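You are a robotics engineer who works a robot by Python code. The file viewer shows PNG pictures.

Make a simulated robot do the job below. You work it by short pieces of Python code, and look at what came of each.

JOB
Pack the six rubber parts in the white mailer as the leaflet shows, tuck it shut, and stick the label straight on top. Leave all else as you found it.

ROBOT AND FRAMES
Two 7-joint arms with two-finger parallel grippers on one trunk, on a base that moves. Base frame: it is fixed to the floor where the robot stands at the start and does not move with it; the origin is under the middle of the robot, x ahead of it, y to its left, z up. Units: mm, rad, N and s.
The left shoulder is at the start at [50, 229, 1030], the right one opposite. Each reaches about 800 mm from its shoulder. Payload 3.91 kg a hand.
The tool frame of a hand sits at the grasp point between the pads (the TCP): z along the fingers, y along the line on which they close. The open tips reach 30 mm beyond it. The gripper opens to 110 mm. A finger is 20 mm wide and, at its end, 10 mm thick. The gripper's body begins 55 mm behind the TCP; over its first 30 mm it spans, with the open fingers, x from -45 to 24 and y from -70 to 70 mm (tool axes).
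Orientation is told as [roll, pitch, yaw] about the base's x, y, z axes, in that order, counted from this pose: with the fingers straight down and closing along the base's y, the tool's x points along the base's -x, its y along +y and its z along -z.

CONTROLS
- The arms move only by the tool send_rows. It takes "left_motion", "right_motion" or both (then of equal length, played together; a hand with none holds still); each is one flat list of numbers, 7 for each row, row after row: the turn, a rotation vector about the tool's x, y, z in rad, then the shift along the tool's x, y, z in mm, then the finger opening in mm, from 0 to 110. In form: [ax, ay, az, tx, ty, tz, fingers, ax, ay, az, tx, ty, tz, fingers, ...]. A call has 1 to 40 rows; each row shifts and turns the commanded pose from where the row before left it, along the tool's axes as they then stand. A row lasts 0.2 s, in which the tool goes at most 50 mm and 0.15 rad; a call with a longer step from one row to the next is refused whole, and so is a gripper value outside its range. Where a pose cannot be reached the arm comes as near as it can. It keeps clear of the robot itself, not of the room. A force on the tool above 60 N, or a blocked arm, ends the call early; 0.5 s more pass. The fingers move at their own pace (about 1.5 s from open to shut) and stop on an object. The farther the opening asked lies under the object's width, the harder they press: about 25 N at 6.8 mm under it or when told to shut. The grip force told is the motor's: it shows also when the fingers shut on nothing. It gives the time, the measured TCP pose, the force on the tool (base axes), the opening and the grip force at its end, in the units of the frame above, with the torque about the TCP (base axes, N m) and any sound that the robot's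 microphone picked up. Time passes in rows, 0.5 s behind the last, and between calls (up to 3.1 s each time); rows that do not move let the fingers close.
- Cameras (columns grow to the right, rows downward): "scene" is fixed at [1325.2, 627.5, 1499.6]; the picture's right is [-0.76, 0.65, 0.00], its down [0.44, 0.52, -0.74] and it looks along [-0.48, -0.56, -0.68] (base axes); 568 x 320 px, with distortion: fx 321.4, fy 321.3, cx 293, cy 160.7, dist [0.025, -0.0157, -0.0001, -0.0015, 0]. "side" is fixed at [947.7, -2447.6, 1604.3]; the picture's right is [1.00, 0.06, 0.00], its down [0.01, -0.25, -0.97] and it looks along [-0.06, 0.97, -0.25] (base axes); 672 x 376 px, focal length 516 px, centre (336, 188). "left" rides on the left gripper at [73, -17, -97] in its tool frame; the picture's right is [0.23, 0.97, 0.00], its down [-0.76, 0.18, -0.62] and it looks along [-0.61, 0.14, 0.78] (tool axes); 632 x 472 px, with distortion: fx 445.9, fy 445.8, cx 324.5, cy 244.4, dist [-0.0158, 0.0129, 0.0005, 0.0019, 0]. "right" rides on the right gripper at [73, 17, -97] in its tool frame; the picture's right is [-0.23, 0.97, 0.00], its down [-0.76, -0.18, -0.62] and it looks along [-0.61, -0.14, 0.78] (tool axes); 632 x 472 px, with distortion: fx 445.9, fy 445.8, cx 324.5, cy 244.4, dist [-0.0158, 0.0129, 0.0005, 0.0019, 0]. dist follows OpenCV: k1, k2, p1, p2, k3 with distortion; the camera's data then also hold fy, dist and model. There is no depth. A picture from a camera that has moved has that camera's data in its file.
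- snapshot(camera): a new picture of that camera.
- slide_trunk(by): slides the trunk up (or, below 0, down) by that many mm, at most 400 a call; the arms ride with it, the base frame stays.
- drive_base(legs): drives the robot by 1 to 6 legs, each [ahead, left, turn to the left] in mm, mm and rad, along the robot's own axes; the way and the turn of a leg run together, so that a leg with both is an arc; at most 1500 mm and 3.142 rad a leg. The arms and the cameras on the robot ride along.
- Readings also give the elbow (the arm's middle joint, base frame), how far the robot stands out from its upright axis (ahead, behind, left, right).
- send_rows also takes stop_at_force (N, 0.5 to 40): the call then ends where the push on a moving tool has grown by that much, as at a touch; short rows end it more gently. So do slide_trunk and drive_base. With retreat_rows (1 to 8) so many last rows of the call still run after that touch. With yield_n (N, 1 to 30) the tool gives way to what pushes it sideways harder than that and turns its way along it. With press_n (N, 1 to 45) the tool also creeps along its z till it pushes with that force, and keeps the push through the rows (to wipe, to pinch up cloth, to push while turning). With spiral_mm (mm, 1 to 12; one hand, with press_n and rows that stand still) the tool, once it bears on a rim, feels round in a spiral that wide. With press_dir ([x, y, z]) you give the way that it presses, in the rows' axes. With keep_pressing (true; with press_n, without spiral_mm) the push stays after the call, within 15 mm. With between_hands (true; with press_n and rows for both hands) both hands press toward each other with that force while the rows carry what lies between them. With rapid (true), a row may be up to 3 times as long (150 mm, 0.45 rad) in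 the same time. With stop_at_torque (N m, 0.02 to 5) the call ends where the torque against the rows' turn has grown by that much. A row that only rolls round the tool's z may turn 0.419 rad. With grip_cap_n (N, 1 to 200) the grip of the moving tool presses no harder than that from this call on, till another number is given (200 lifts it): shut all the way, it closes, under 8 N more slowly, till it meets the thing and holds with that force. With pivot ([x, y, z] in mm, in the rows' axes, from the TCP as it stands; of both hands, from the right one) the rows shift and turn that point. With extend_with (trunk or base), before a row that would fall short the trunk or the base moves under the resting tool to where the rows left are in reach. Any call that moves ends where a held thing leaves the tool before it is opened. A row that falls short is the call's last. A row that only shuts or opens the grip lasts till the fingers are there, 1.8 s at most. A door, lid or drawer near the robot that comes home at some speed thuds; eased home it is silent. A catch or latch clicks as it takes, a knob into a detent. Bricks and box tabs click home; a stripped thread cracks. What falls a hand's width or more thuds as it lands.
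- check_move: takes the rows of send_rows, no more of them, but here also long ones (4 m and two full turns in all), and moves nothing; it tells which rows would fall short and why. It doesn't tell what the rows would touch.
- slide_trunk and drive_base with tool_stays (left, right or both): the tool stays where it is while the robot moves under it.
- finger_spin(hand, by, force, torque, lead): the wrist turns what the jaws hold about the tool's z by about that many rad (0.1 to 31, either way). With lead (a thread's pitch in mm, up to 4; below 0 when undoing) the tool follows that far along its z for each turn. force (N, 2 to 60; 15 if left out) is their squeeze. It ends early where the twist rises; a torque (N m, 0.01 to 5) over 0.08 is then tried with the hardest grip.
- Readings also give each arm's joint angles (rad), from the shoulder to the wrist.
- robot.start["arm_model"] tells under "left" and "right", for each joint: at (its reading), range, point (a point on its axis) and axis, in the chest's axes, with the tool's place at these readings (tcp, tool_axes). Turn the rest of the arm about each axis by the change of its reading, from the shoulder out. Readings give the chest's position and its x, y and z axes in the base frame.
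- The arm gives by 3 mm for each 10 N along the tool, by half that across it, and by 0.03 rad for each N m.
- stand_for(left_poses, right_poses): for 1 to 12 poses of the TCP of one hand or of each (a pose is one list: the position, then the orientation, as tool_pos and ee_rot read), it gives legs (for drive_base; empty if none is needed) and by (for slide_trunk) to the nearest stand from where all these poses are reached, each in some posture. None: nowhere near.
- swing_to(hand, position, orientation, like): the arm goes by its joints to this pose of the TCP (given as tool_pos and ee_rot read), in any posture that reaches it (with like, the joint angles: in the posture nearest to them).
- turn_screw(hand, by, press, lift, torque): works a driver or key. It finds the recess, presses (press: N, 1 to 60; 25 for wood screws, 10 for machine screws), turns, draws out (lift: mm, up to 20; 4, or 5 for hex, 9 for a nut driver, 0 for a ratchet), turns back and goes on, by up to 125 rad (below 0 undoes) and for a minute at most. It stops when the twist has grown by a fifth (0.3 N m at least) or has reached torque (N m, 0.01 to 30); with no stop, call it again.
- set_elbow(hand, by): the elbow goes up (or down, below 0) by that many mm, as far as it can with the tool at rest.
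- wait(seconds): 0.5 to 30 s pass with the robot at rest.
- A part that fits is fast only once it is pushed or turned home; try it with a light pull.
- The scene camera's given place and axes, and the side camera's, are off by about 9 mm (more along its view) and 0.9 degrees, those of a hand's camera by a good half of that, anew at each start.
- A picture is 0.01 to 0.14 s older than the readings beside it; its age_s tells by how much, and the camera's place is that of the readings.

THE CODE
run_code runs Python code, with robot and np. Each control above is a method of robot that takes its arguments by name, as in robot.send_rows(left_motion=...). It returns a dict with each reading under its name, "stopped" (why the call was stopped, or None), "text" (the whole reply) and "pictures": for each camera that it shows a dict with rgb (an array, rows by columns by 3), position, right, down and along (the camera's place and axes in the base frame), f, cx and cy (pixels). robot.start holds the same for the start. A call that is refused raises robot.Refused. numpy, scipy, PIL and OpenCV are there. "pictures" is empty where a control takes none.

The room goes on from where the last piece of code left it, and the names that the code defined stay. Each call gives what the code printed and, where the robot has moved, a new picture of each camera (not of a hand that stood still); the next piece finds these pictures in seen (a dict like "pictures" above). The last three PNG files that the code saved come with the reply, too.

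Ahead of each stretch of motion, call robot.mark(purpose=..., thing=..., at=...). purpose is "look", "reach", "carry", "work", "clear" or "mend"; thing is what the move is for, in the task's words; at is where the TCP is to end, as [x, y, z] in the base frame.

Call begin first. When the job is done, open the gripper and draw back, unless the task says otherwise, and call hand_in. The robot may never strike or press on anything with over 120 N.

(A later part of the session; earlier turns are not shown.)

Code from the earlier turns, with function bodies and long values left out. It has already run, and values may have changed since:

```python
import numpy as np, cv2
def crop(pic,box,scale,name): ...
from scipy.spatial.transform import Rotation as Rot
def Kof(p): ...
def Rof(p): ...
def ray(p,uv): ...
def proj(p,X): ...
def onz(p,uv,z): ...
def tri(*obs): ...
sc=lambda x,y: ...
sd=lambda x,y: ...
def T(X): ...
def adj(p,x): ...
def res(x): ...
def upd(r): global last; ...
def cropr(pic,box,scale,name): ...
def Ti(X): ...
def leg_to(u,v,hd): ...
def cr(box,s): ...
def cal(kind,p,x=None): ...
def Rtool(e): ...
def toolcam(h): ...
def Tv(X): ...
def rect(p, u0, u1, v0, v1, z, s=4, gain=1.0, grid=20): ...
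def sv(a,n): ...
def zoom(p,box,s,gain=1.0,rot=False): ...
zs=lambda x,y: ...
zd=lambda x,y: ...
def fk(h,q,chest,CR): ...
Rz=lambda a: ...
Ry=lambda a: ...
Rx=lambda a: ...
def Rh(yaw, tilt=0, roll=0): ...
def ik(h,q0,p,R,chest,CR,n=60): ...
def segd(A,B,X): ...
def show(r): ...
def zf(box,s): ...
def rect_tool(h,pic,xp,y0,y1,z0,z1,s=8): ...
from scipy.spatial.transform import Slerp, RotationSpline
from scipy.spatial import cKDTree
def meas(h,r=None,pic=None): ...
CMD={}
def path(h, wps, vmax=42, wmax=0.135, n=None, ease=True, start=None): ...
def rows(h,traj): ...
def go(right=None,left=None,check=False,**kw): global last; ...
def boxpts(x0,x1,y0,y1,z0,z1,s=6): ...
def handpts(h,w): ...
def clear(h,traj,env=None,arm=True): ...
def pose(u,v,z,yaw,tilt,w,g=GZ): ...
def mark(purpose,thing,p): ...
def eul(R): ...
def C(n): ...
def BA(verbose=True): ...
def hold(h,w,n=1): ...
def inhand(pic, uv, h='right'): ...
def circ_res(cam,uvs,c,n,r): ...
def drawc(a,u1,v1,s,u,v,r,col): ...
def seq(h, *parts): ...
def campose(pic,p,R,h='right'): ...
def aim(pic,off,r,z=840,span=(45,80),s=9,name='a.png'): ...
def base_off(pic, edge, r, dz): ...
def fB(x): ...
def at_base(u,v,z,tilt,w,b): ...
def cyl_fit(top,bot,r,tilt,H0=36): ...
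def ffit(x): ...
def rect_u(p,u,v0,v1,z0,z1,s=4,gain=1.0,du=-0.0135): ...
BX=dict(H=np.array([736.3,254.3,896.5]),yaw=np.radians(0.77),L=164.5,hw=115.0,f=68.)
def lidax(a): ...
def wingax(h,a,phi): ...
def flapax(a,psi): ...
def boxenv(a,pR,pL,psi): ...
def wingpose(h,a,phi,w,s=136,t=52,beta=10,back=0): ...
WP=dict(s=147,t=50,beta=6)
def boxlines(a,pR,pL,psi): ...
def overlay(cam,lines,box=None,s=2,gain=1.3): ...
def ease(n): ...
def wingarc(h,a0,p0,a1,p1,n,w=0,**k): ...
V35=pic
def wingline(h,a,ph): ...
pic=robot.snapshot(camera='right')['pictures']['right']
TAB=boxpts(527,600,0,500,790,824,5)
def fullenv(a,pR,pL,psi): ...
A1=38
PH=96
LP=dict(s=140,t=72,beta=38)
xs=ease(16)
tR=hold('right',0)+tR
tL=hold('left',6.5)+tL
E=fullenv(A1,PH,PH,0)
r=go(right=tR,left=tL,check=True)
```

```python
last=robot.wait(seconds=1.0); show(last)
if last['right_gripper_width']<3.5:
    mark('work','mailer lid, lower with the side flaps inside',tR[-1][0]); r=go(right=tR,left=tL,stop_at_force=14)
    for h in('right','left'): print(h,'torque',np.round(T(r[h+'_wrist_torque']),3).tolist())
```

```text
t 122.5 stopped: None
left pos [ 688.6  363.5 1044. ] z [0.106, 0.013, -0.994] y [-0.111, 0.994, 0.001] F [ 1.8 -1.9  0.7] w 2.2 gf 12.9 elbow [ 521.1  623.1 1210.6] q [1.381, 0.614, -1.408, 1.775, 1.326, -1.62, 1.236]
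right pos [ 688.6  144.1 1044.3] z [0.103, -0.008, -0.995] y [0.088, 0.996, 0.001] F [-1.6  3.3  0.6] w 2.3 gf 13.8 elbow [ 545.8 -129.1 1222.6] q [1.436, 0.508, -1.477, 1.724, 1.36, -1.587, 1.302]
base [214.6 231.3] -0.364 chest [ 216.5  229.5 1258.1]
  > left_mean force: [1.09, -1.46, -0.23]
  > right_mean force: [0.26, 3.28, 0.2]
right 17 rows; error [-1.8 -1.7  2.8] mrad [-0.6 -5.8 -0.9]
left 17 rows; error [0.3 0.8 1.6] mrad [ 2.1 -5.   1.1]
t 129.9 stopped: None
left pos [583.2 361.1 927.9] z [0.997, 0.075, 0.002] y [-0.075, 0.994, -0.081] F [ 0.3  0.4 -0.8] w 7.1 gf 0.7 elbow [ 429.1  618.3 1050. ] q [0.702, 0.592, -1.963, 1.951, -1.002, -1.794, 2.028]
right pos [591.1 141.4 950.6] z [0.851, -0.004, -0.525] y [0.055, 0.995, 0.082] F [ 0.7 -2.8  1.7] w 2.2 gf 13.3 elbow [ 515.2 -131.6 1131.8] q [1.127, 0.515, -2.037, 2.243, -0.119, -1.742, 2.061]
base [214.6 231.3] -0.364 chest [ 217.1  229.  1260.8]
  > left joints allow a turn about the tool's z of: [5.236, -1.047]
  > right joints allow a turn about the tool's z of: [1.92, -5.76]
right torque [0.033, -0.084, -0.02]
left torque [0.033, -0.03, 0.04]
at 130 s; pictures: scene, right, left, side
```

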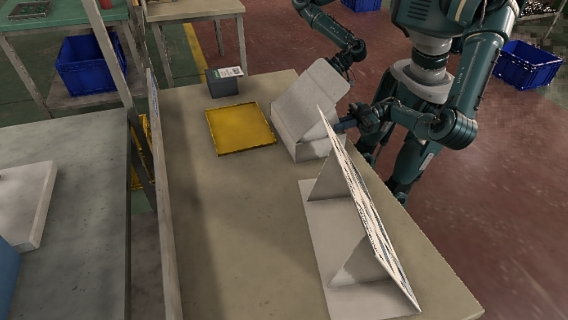

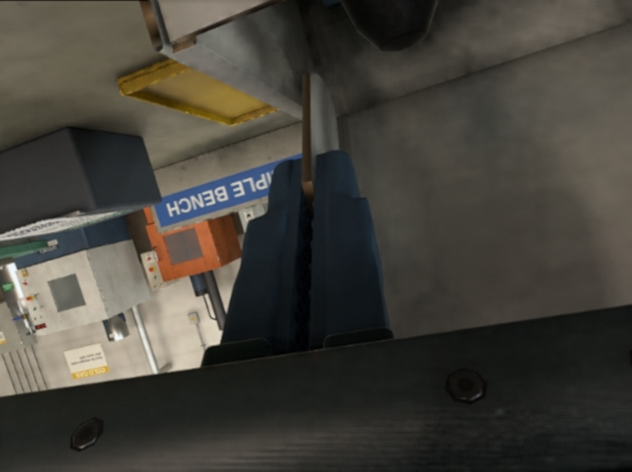

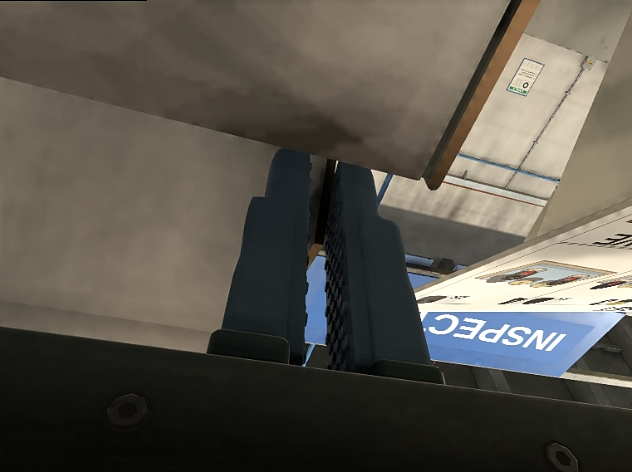

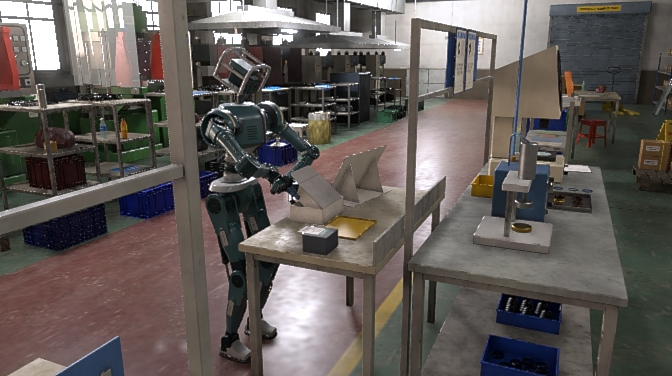

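```python
V36=dict(seen)
def fx(kind,pic): 
    q=dict(C('S' if kind=='scene' else 'D')); q['rgb']=pic['rgb']; return q
bl=boxlines(A1,PH,PH,0)
sv(np.hstack([overlay(fx('scene',V36['scene']),bl,(260,45,370,170),7),zoom(V36['scene'],(260,45,370,170),7,1.3)]),'a.png')
sv(np.hstack([overlay(cal('right',V36['right']),bl,(100,0,450,260),2.4,2.0),overlay(cal('left',V36['left']),bl,(200,60,550,320),2.4,2.0)]),'b.png')
sv(np.hstack([overlay(fx('side',V36['side']),bl,(275,155,355,235),10),zoom(V36['side'],(275,155,355,235),10,1.3)]),'c.png')
```

```text
at 130 s; pictures: a.png, b.png, c.png
```

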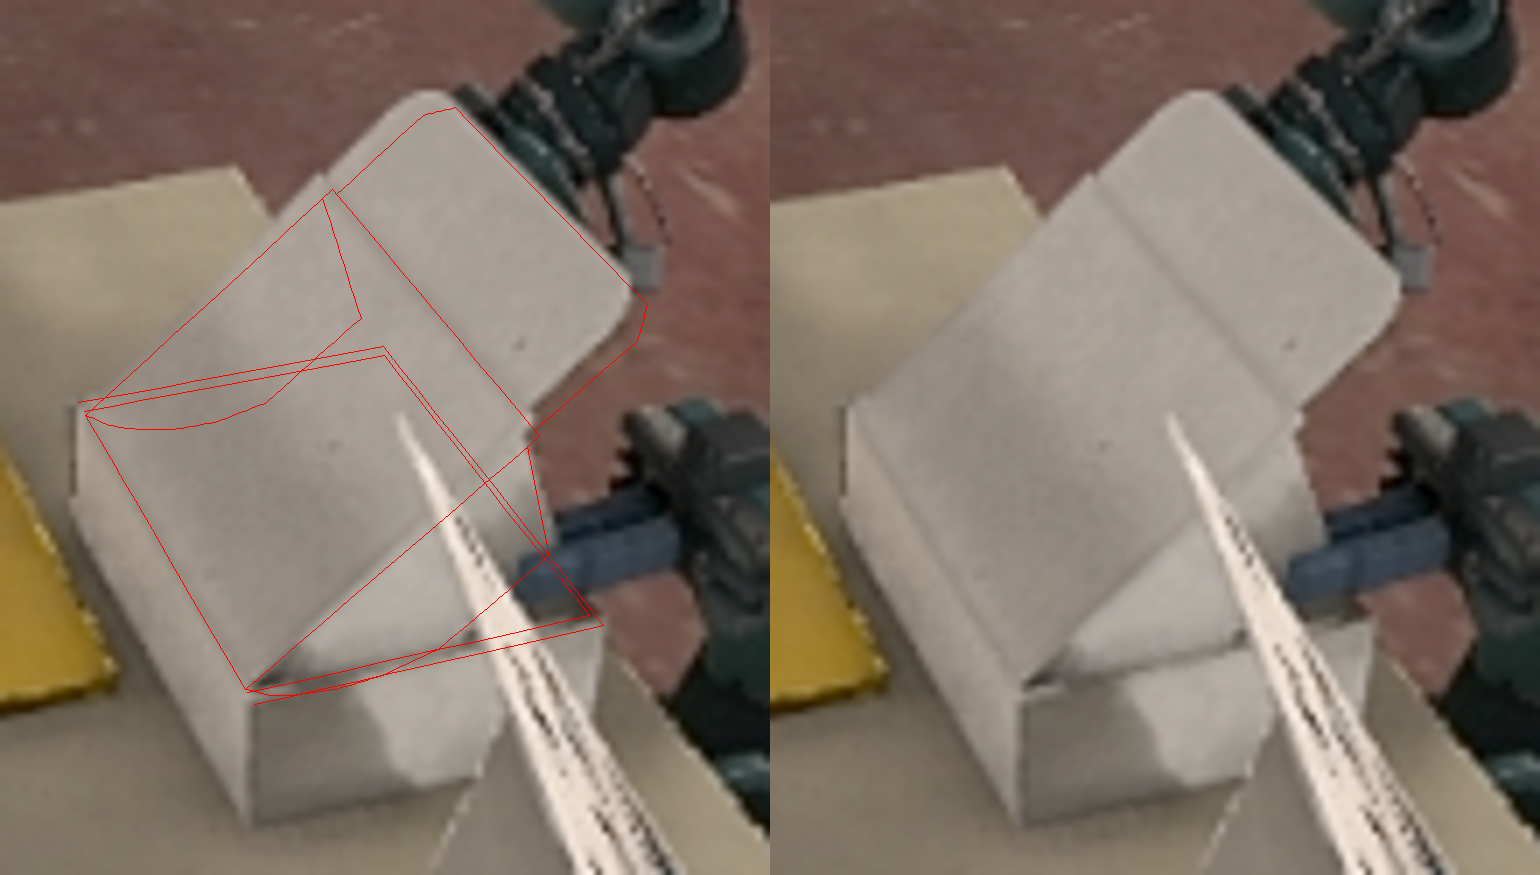

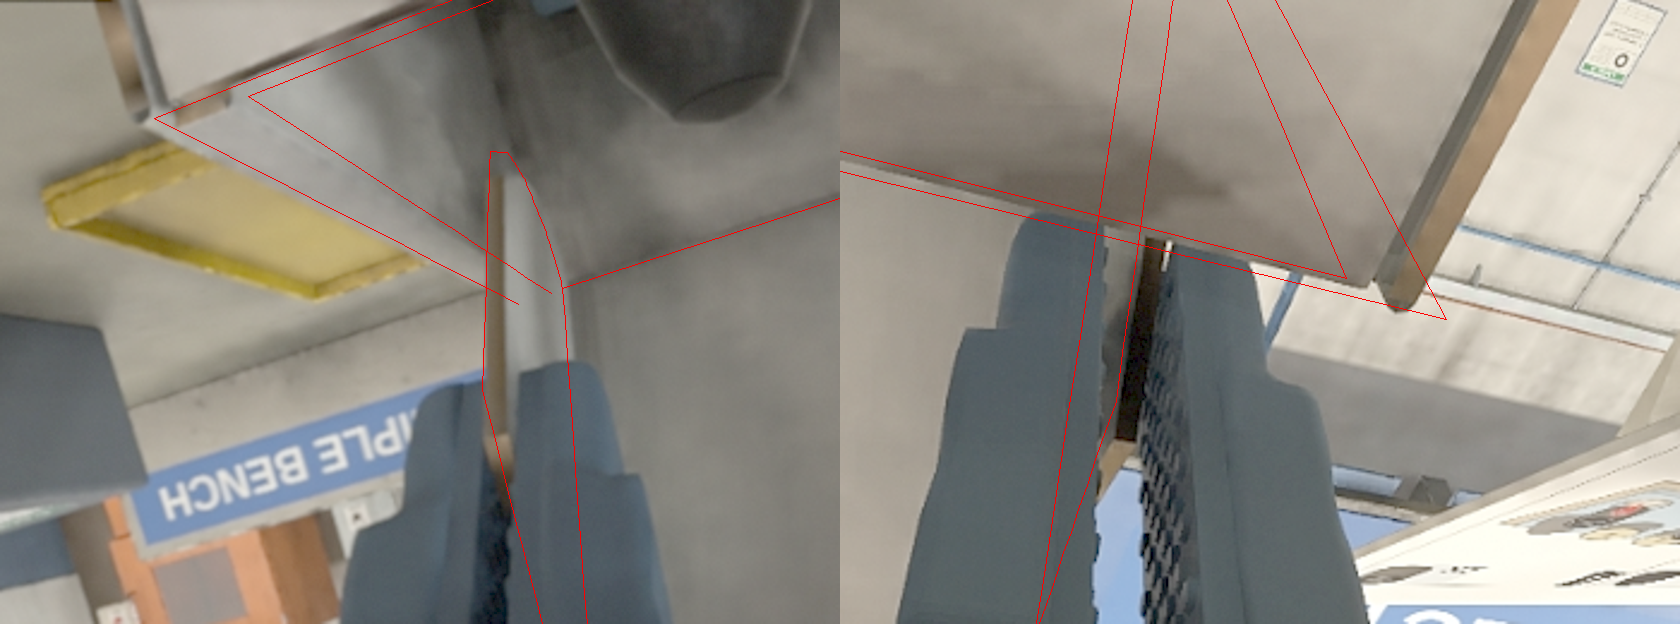

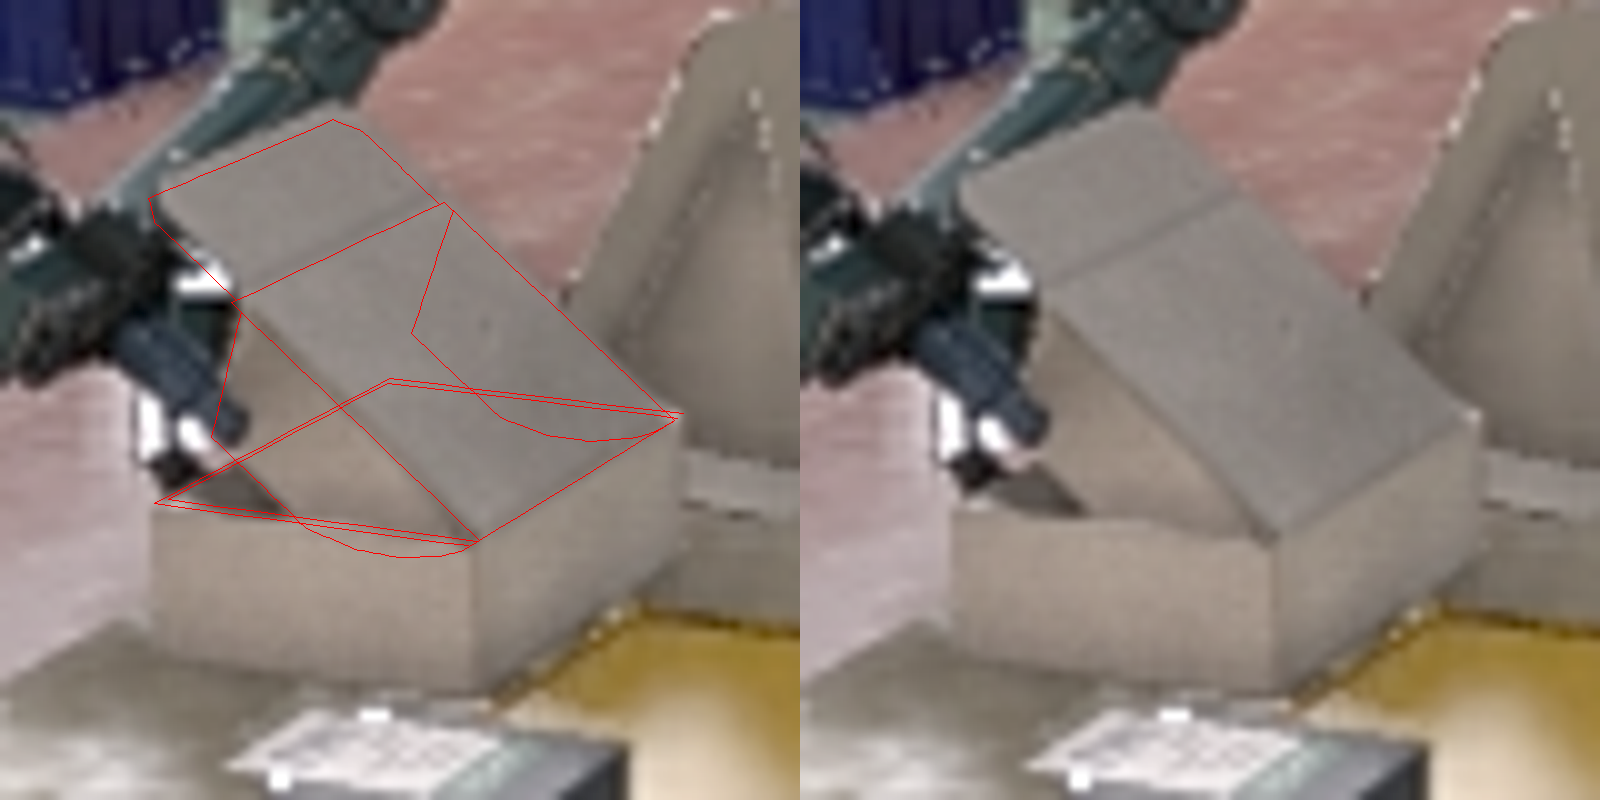

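```python
mark('work','mailer lid, hold by the left side flap',CMD['left'][0]); r=go(left=hold('left',0,1),grip_cap_n=16)
print(r['left_gripper_width'],r['left_gripper_force'])
def vpose(a,psi,gam,w,dmid,gap=0.0,v=232.):
    # right hand, closing across the tuck crease; finger B (front) bears on the flap's outer face
    R=Rz(BX['yaw'])@Ry(-np.radians(gam))@Rh(90,0); o,ef,ev,en=flapax(a,psi); nout=-en
    cs=[R@[0,w/2,30],R@[0,w/2+10,30],R@[0,w/2+15,2]]; mid=R@[0,w/2+5,30]
    p=o+(v-BX['H'][1])*ev; p=p+ef*(dmid-mid@ef)+nout*(1.3+gap-min(c@nout for c in cs)); return (p,R,w)
def lidgap(ps,a):
    es,ev,et=lidax(a); p,R,w=ps; c=[p+R@[0,-w/2,30],p+R@[0,-w/2-10,30]]; return [(round(float((x-BX['H'])@es),1),round(float(-(x-BX['H'])@et-1.3),1)) for x in c]
A2=40
for psi,g,w_,d in((0,14,70,48),(30,14,66,48),(60,14,62,46),(80,14,58,44),(90,14,54,43),(90,20,54,43),(112,14,46,42)):
    ps=vpose(A2,psi,g,w_,d); print(psi,g,w_,ps[0],'finger A (s, gap)',lidgap(ps,A2))
```

```text
left 1 rows; error [-1.6 -0.1 -0.1] mrad [ 5.  -4.5 -0.9]
t 130.4 stopped: None
left pos [581.3 360.2 926.2] z [0.997, 0.073, 0.002] y [-0.073, 0.994, -0.078] F [-0.  -2.5  0.1] w 3.1 gf 11.1 elbow [ 428.8  618.5 1049.7] q [0.703, 0.59, -1.965, 1.951, -1.002, -1.794, 2.025]
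right pos [591.  141.4 950.6] z [0.851, -0.004, -0.526] y [0.055, 0.995, 0.081] F [ 0.9 -1.7  2.1] w 2.2 gf 13.0 elbow [ 515.2 -131.6 1131.8] q [1.129, 0.513, -2.037, 2.244, -0.117, -1.744, 2.059]
base [214.6 231.2] -0.364 chest [ 217.1  228.7 1260.8]
  > left_mean force: [-0.13, -0.81, -0.43]
  > right_mean force: [0.23, -1.95, 1.72]
  > left joints allow a turn about the tool's z of: [5.236, -1.047]
3.1 11.1
0 14 70 [ 610.7  230.8 1076. ] finger A (s, gap) [(168.4, 64.7), (162.5, 72.8)]
30 14 66 [ 595.4  230.6 1052.2] finger A (s, gap) [(166.0, 35.0), (160.1, 43.1)]
60 14 62 [ 596.3  230.6 1026. ] finger A (s, gap) [(149.7, 14.0), (143.8, 22.1)]
80 14 58 [ 602.3  230.7 1014. ] finger A (s, gap) [(138.5, 6.9), (132.7, 15.0)]
90 14 54 [ 605.4  230.7 1008.9] finger A (s, gap) [(134.1, 3.4), (128.2, 11.5)]
90 20 54 [ 601.8  230.7 1010.9] finger A (s, gap) [(138.8, 6.8), (133.8, 15.5)]
112 14 46 [614.2 230.8 999.9] finger A (s, gap) [(123.9, -1.1), (118.0, 7.0)]
at 130 s; pictures: scene, left, side
```

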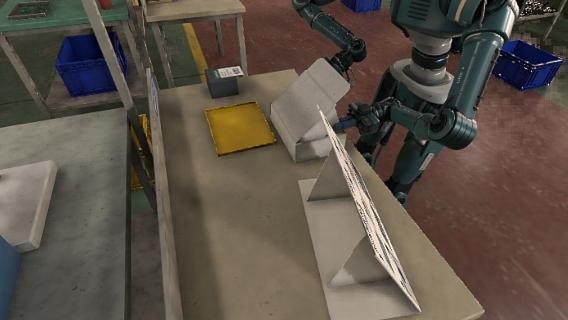

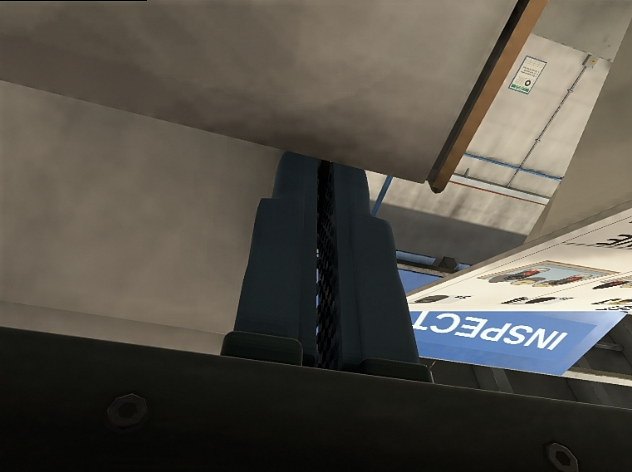

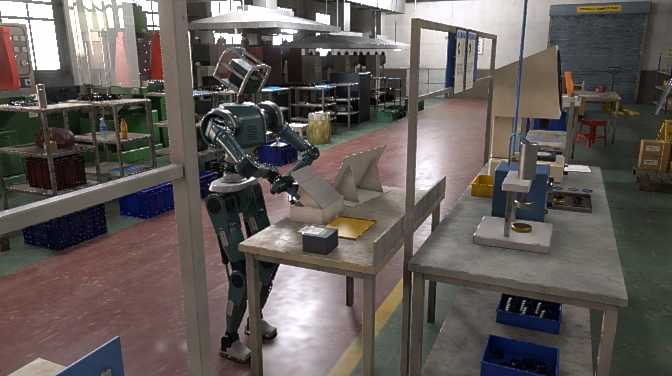

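```python
E=fullenv(A2,89,96,0)
p1=wingpose('right',A1,PH,24,s=147,t=53,beta=6,back=34)
Rm=Rot.from_matrix([p1[1],vpose(A2,0,14,70,48)[1]]); sl=Slerp([0,1],Rm)
wp=[p1,(np.array([570,85,980.]),sl(0.08).as_matrix(),26),(np.array([592,55,1035.]),sl(0.42).as_matrix(),40),(np.array([606,95,1098.]),sl(0.8).as_matrix(),62),(np.array([606,195,1105.]),sl(1.0).as_matrix(),70),vpose(A2,0,14,70,48,gap=16)]
tj=seq('right',('g',24),('p',wp))
clear('right',tj,E); r=go(right=tj,check=True)
for p,R,w_ in tj: print(p,end=' ')
```

```text
clearances<40: {('fing', 'lid'): (38.5, 0), ('fing', 'wingr'): (4.6, 1), ('fing', 'walls'): (24.2, 0), ('body', 'flap'): (16.8, 0), ('fing', 'flap'): (17.3, 19)} ikerr 0.0649 q [2.08, 0.19, -2.04, 1.92, 1.69, -1.1, 0.07] elbow [ 542.8  -38.5 1403.1]
20 rows; right hand would fall short: row 6, 7, 8, 9, 10, 11, 12, 13, 14 (row 6: joint 4 at its end (1 is at the shoulder); short by 12.0 mm and 0.087 rad; another posture of the arm reaches the last pose; with extend_with the robot looks for a place from which the rows are in reach)
[592.9 143.1 947.8] [584.1 143.3 951.4] [562.4 141.6 965.8] [566.9 103.1 974.8] [572.7  78.6 986.1] [578.   68.5 998. ] [ 582.8   61.6 1009.2] [ 587.1   57.2 1020.3] [ 591.    55.1 1031.5] [ 594.4   55.8 1043.8] [ 598.    59.7 1057.8] [ 601.3   66.4 1072.1] [ 604.    75.5 1084.8] [ 605.7   86.8 1094.4] [ 606.   101.  1099.2] [ 606.   125.3 1101.9] [ 606.   160.1 1104.1] [ 606.5  200.  1104.5] [ 616.9  223.6 1092.9] [ 621.   230.9 1088.2]
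at 130 s; pictures: scene, side
```

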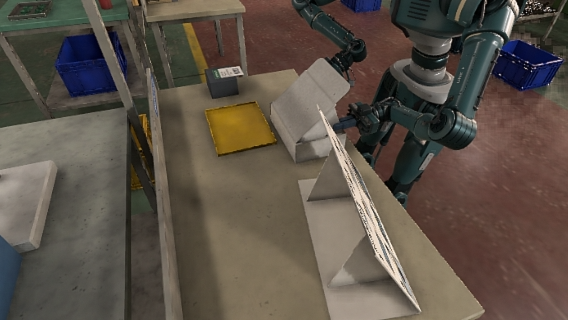

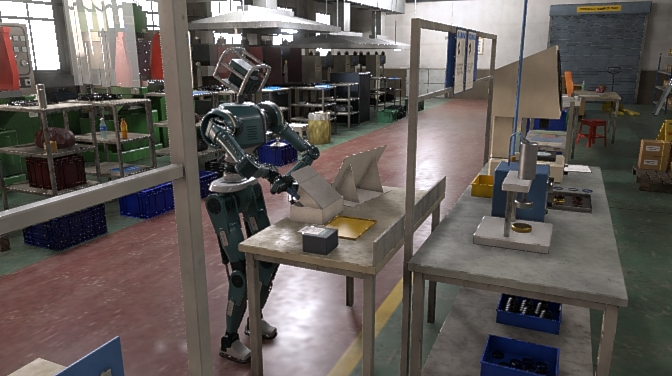

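```python
def Rg(gam,yaw): return Rz(BX['yaw'])@Ry(-np.radians(gam))@Rh(yaw,0)
wp=[p1,(np.array([578,80,958.]),Rg(54,-2),26),(np.array([635,52,1000.]),Rg(30,30),40),(np.array([650,95,1075.]),Rg(17,68),60),(np.array([632,185,1098.]),Rg(14,88),70),vpose(A2,0,14,70,48,gap=16)]
tj=seq('right',('g',24),('p',wp))
clear('right',tj,E); r=go(right=tj,check=True)
print([int(np.linalg.norm(p-190*R[:,2]-[267,0,1260])) for p,R,w_ in tj])
```

```text
clearances<40: {('fing', 'lid'): (38.5, 0), ('fing', 'wingr'): (4.5, 1), ('fing', 'walls'): (24.2, 0), ('body', 'flap'): (16.8, 0), ('fing', 'flap'): (17.3, 19)} ikerr 0.0001 q [1.97, 0.24, -1.93, 1.92, 1.61, -1.21, 0.08] elbow [ 554.   -51.8 1374.1]
20 rows; every row is in reach
[304, 296, 274, 261, 259, 261, 268, 277, 287, 296, 304, 313, 323, 332, 341, 348, 358, 371, 381, 384]
at 130 s; pictures: scene, side
```

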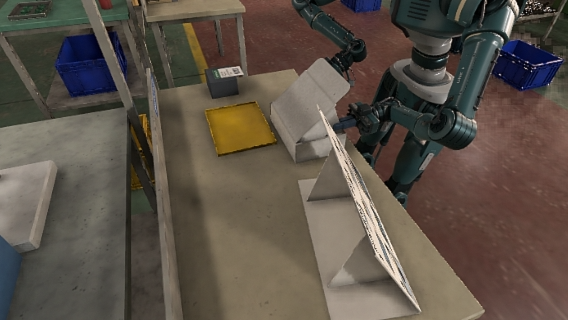

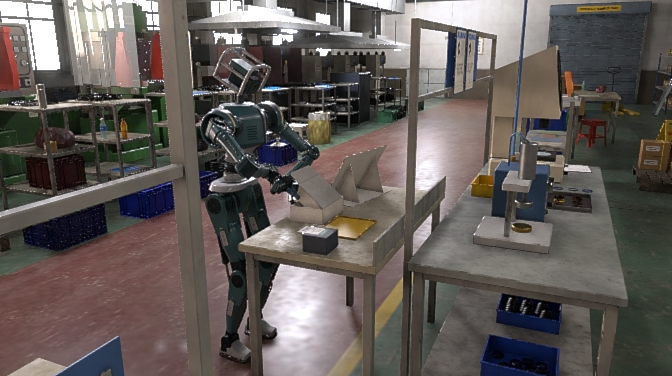

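```python
p1=wingpose('right',A1,PH,24,s=147,t=54,beta=6,back=42)
wp=[p1,(np.array([572,80,960.]),Rg(53,-2),26),(np.array([635,52,1000.]),Rg(30,30),40),(np.array([650,95,1075.]),Rg(17,68),60),(np.array([632,185,1098.]),Rg(14,88),70),vpose(A2,0,14,70,48,gap=16)]
tj=seq('right',('g',24),('p',wp))
clear('right',tj,E); r=go(right=tj,check=True)
if 'fall short' not in r['text']:
    mark('reach','mailer tuck flap',tj[-1][0]); r=go(right=tj,grip_cap_n=200)
```

```text
clearances<40: {('fing', 'lid'): (38.5, 0), ('fing', 'wingr'): (4.5, 1), ('fing', 'walls'): (24.2, 0), ('body', 'flap'): (16.8, 0), ('fing', 'flap'): (17.3, 19)} ikerr 0.0001 q [1.97, 0.24, -1.93, 1.92, 1.6, -1.22, 0.08] elbow [ 554.5  -52.5 1372.3]
20 rows; every row is in reach
right 20 rows; error [-1.3 -1.1  2.5] mrad [-2.  -0.7 -5.4]
t 135.2 stopped: None
left pos [582.6 360.5 928.4] z [0.998, 0.07, -0.003] y [-0.07, 0.995, -0.077] F [ 1.8 -1.9  1. ] w 2.6 gf 15.1 elbow [ 430.8  621.  1053.9] q [0.705, 0.597, -1.965, 1.958, -1.0, -1.787, 2.025]
right pos [ 619.7  229.7 1090.7] z [0.243, -0.001, -0.97] y [-0.97, -0.005, -0.243] F [-1.1 -0.4 -0.2] w 69.8 gf 0.0 elbow [ 550.3  -54.4 1370.6] q [1.965, 0.25, -1.918, 1.92, 1.607, -1.232, 0.073]
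base [214.6 231.3] -0.364 chest [ 217.2  228.7 1261.3]
  > right joints allow a turn about the tool's z of: [2.967, -2.967]
at 135 s; pictures: scene, right, left, side
```

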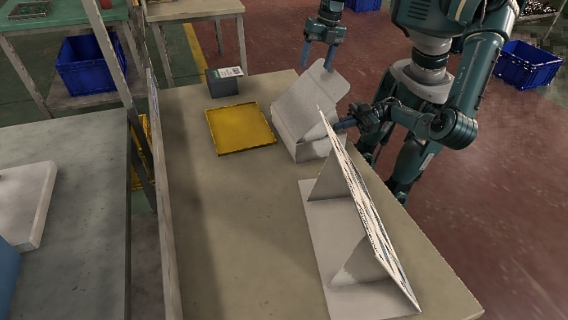

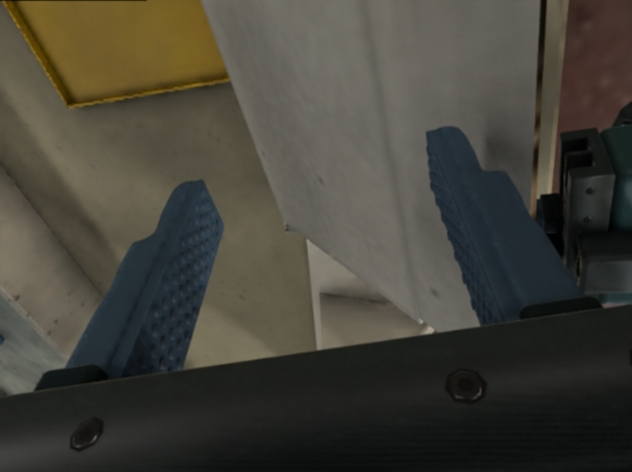

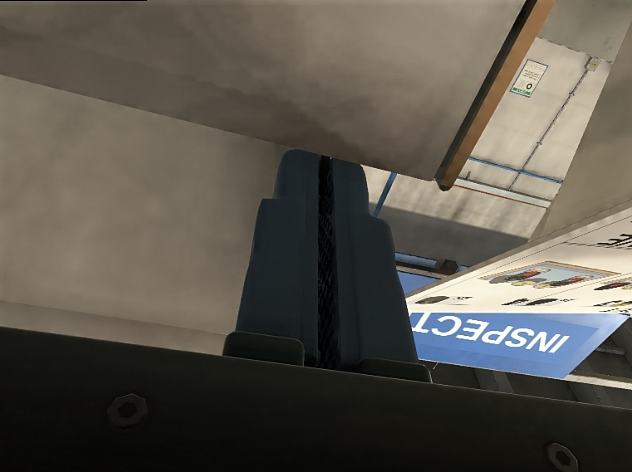

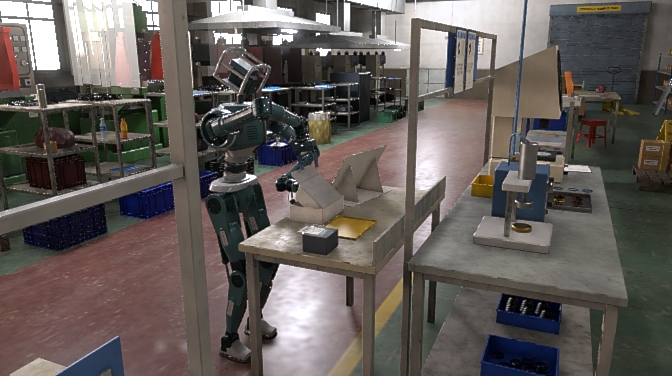

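```python
V37=dict(seen); bl=boxlines(40,90,96,0)
cR=cal('right',V37['right'])
sv(overlay(cR,bl,(180,0,632,360),3,1.5),'a.png')
sv(np.hstack([overlay(fx('scene',V37['scene']),bl,(260,45,370,170),7),overlay(fx('side',V37['side']),bl,(275,148,355,235),10)[:870].repeat(1,0)[np.r_[0:870,[869]*5]]]),'b.png')
```

```text
at 135 s; pictures: a.png, b.png
```

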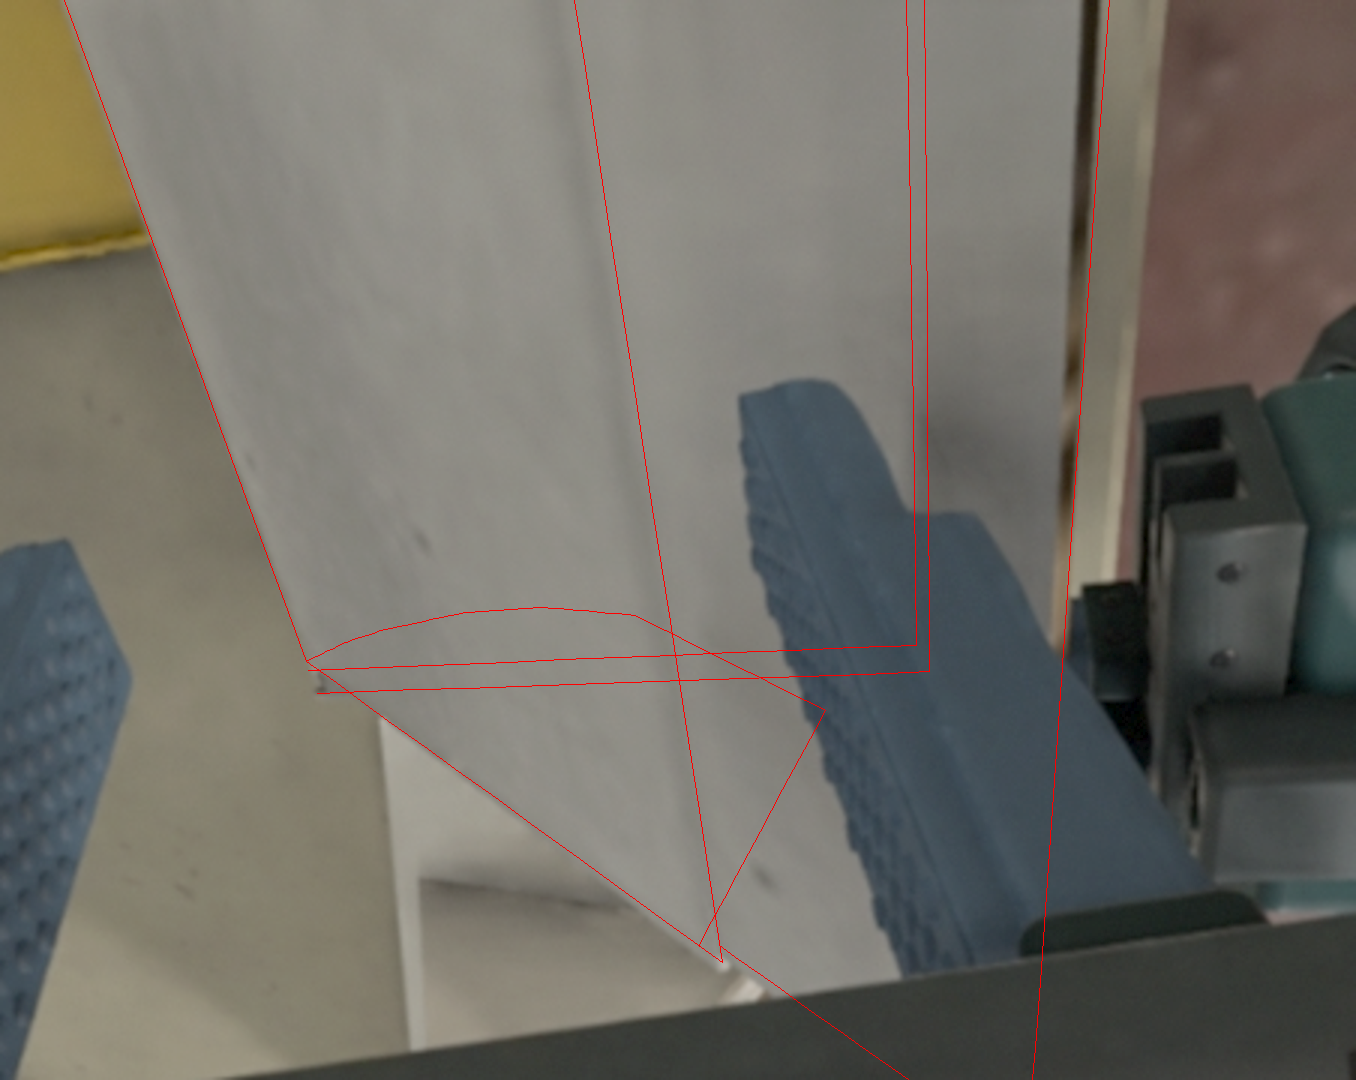

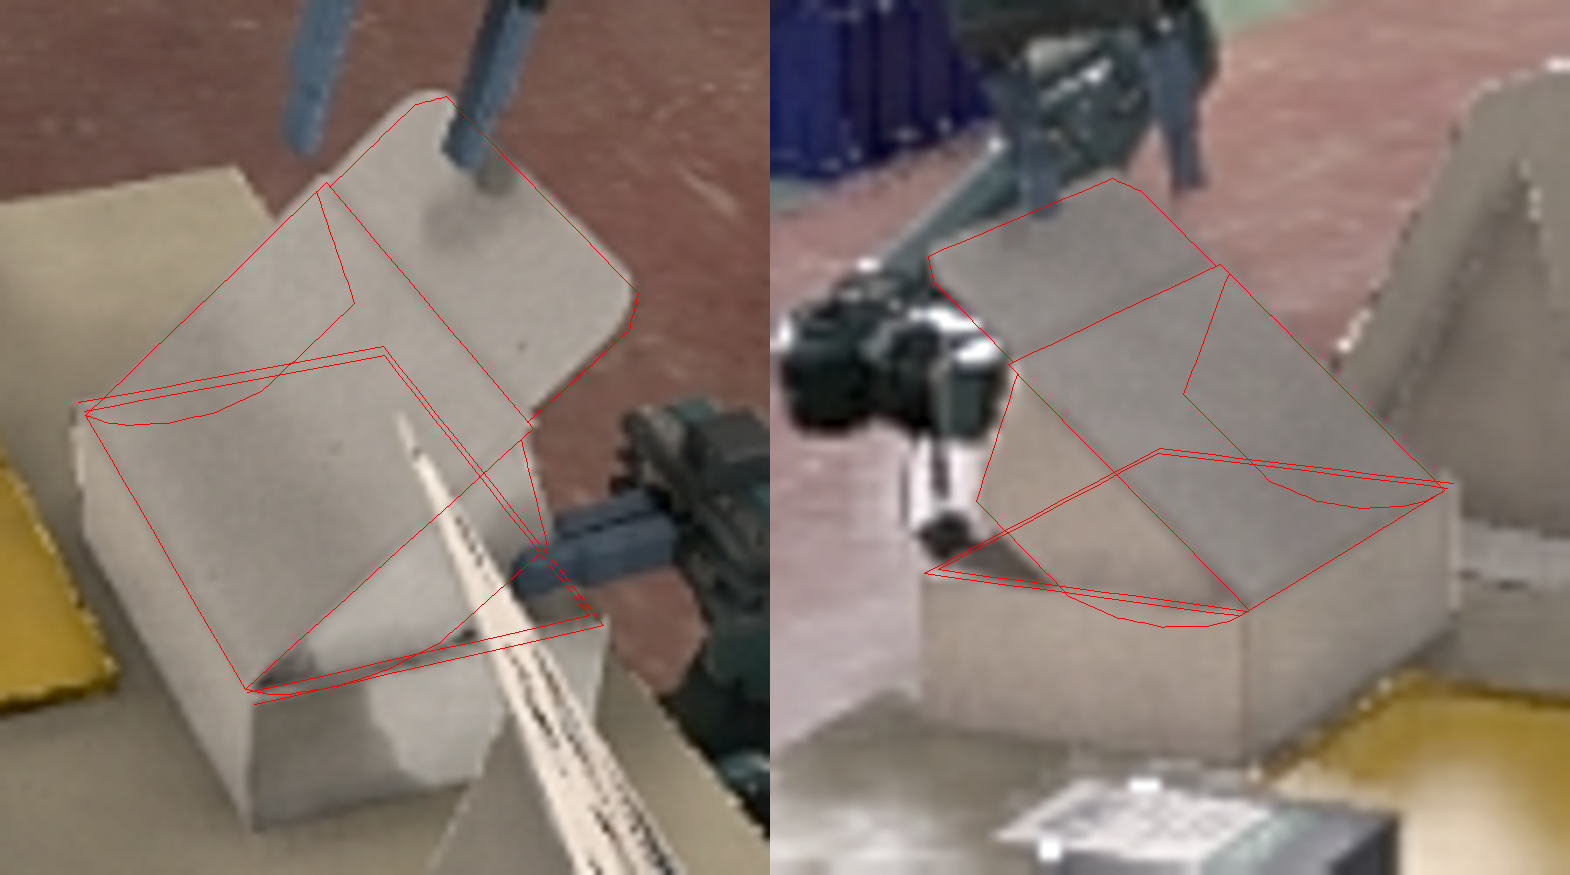

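```python
A2=40.7; PS1=88
def vp(psi,gap=0): return vpose(A2,psi,14,float(np.interp(psi,[0,90,112],[70,56,48])),float(np.interp(psi,[0,90,112],[48,43,42])),gap)
tj=path('right',[vp(0,4)]+[vp(p_) for p_ in(5,15,30,45,60,75,PS1)],vmax=12)
print([lidgap(t,A2)[0] for t in tj])
lh=handpts('left',3); LH=np.vstack([v@CMD['left'][1].T+CMD['left'][0] for v in lh.values()])
clear('right',tj,{'left':LH,'walls':E['walls']}); r=go(right=tj,check=True)
if 'fall short' not in r['text']:
    mark('work','mailer tuck flap, fold',tj[-1][0]); r=go(right=tj,stop_at_force=12)
```

```text
[(169.3, 76.1), (169.2, 68.6), (169.6, 57.2), (168.5, 45.5), (165.1, 34.6), (159.6, 24.6), (152.2, 16.2), (143.6, 9.6), (136.9, 6.5), (134.6, 5.8)]
clearances<40: {} ikerr 0.0000 q [1.84, 0.19, -2.04, 1.95, 1.41, -1.13, 0.22] elbow [ 569.4  -37.2 1333.4]
10 rows; every row is in reach
right 10 rows; error [-4.6 -2.1  1.9] mrad [-2.1  7.3  6.6]
t 139.4 stopped: None
left pos [582.8 361.  928.1] z [0.997, 0.076, -0.011] y [-0.077, 0.994, -0.078] F [ 3.6 -1.1 -0.1] w 2.6 gf 16.0 elbow [ 430.6  621.8 1050.3] q [0.707, 0.597, -1.96, 1.965, -0.99, -1.789, 2.019]
right pos [ 602.   228.6 1013.9] z [0.235, 0.002, -0.972] y [-0.972, -0.016, -0.235] F [-3.6 -0.6  4.3] w 56.5 gf 1.9 elbow [ 567.7  -39.5 1333.5] q [1.845, 0.201, -2.035, 1.958, 1.424, -1.134, 0.206]
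base [214.6 231.3] -0.364 chest [ 215.5  228.6 1259.7]
  > right joints allow a turn about the tool's z of: [2.793, -3.142]
at 139 s; pictures: scene, right, left, side
```

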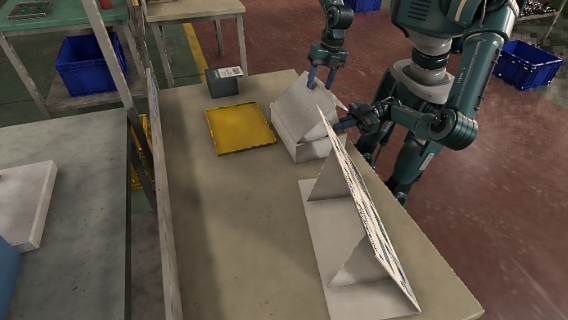

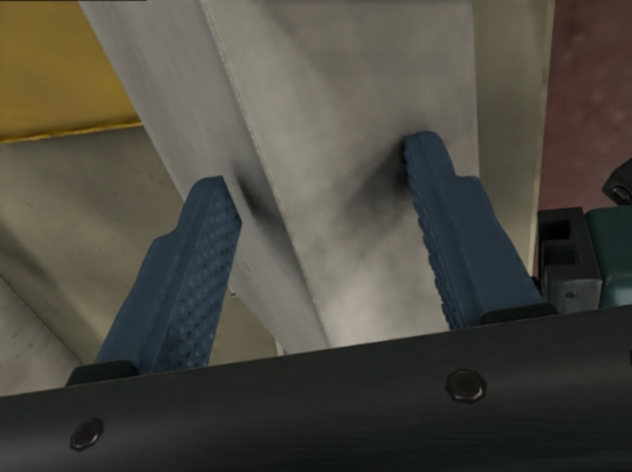

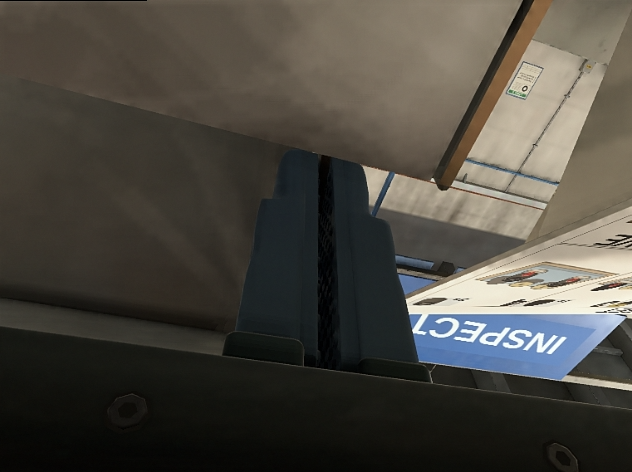

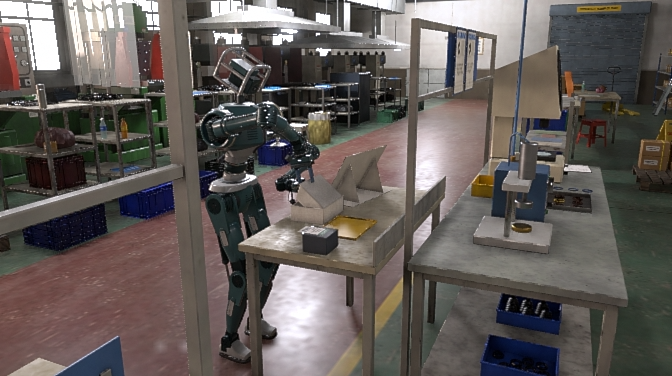

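```python
V38=dict(seen); cR=cal('right',V38['right'])
def flapline(a,psi):
    o,ef,ev,en=flapax(a,psi); return [o+d*ef+v*ev for d,v in((0,-110),(55,-110),(68,-97),(68,97),(55,110),(0,110),(0,-110))]
sv(overlay(cR,boxlines(40.7,90,96,85),(60,0,632,360),2.5,1.5),'a.png')
sv(np.hstack([overlay(fx('scene',V38['scene']),boxlines(40.7,90,96,85),(260,45,370,170),7),zoom(V38['scene'],(260,45,370,170),7,1.3)]),'b.png')
pL=wingpose('left',A1,PH,22,back=36,**LP)
wp=[pL,(np.array([548,420,940.]),Rh(-12,80),20),(np.array([560,450,985.]),Rh(-40,50),12),(np.array([575,445,1015.]),Rh(-62,22),4)]
tL=seq('left',('g',22),('p',wp))
E=fullenv(40.7,89,89,88); E['right']=np.vstack([v@CMD['right'][1].T+CMD['right'][0] for v in handpts('right',56).values()])
clear('left',tL,E); r=go(left=tL,check=True)
```

```text
clearances<40: {('fing', 'wingl'): (3.3, 1), ('fing', 'flap'): (15.4, 0), ('fing', 'walls'): (16.6, 1), ('body', 'flap'): (35.0, 0), ('body', 'walls'): (36.9, 0), ('cam', 'table'): (23.6, 0)} ikerr 0.0001 q [2.17, 1.09, -2.54, 2.28, 1.52, -0.7, -0.02] elbow [ 395.9  729.3 1333.1]
17 rows; every row is in reach
at 139 s; pictures: scene, side, a.png, b.png
```

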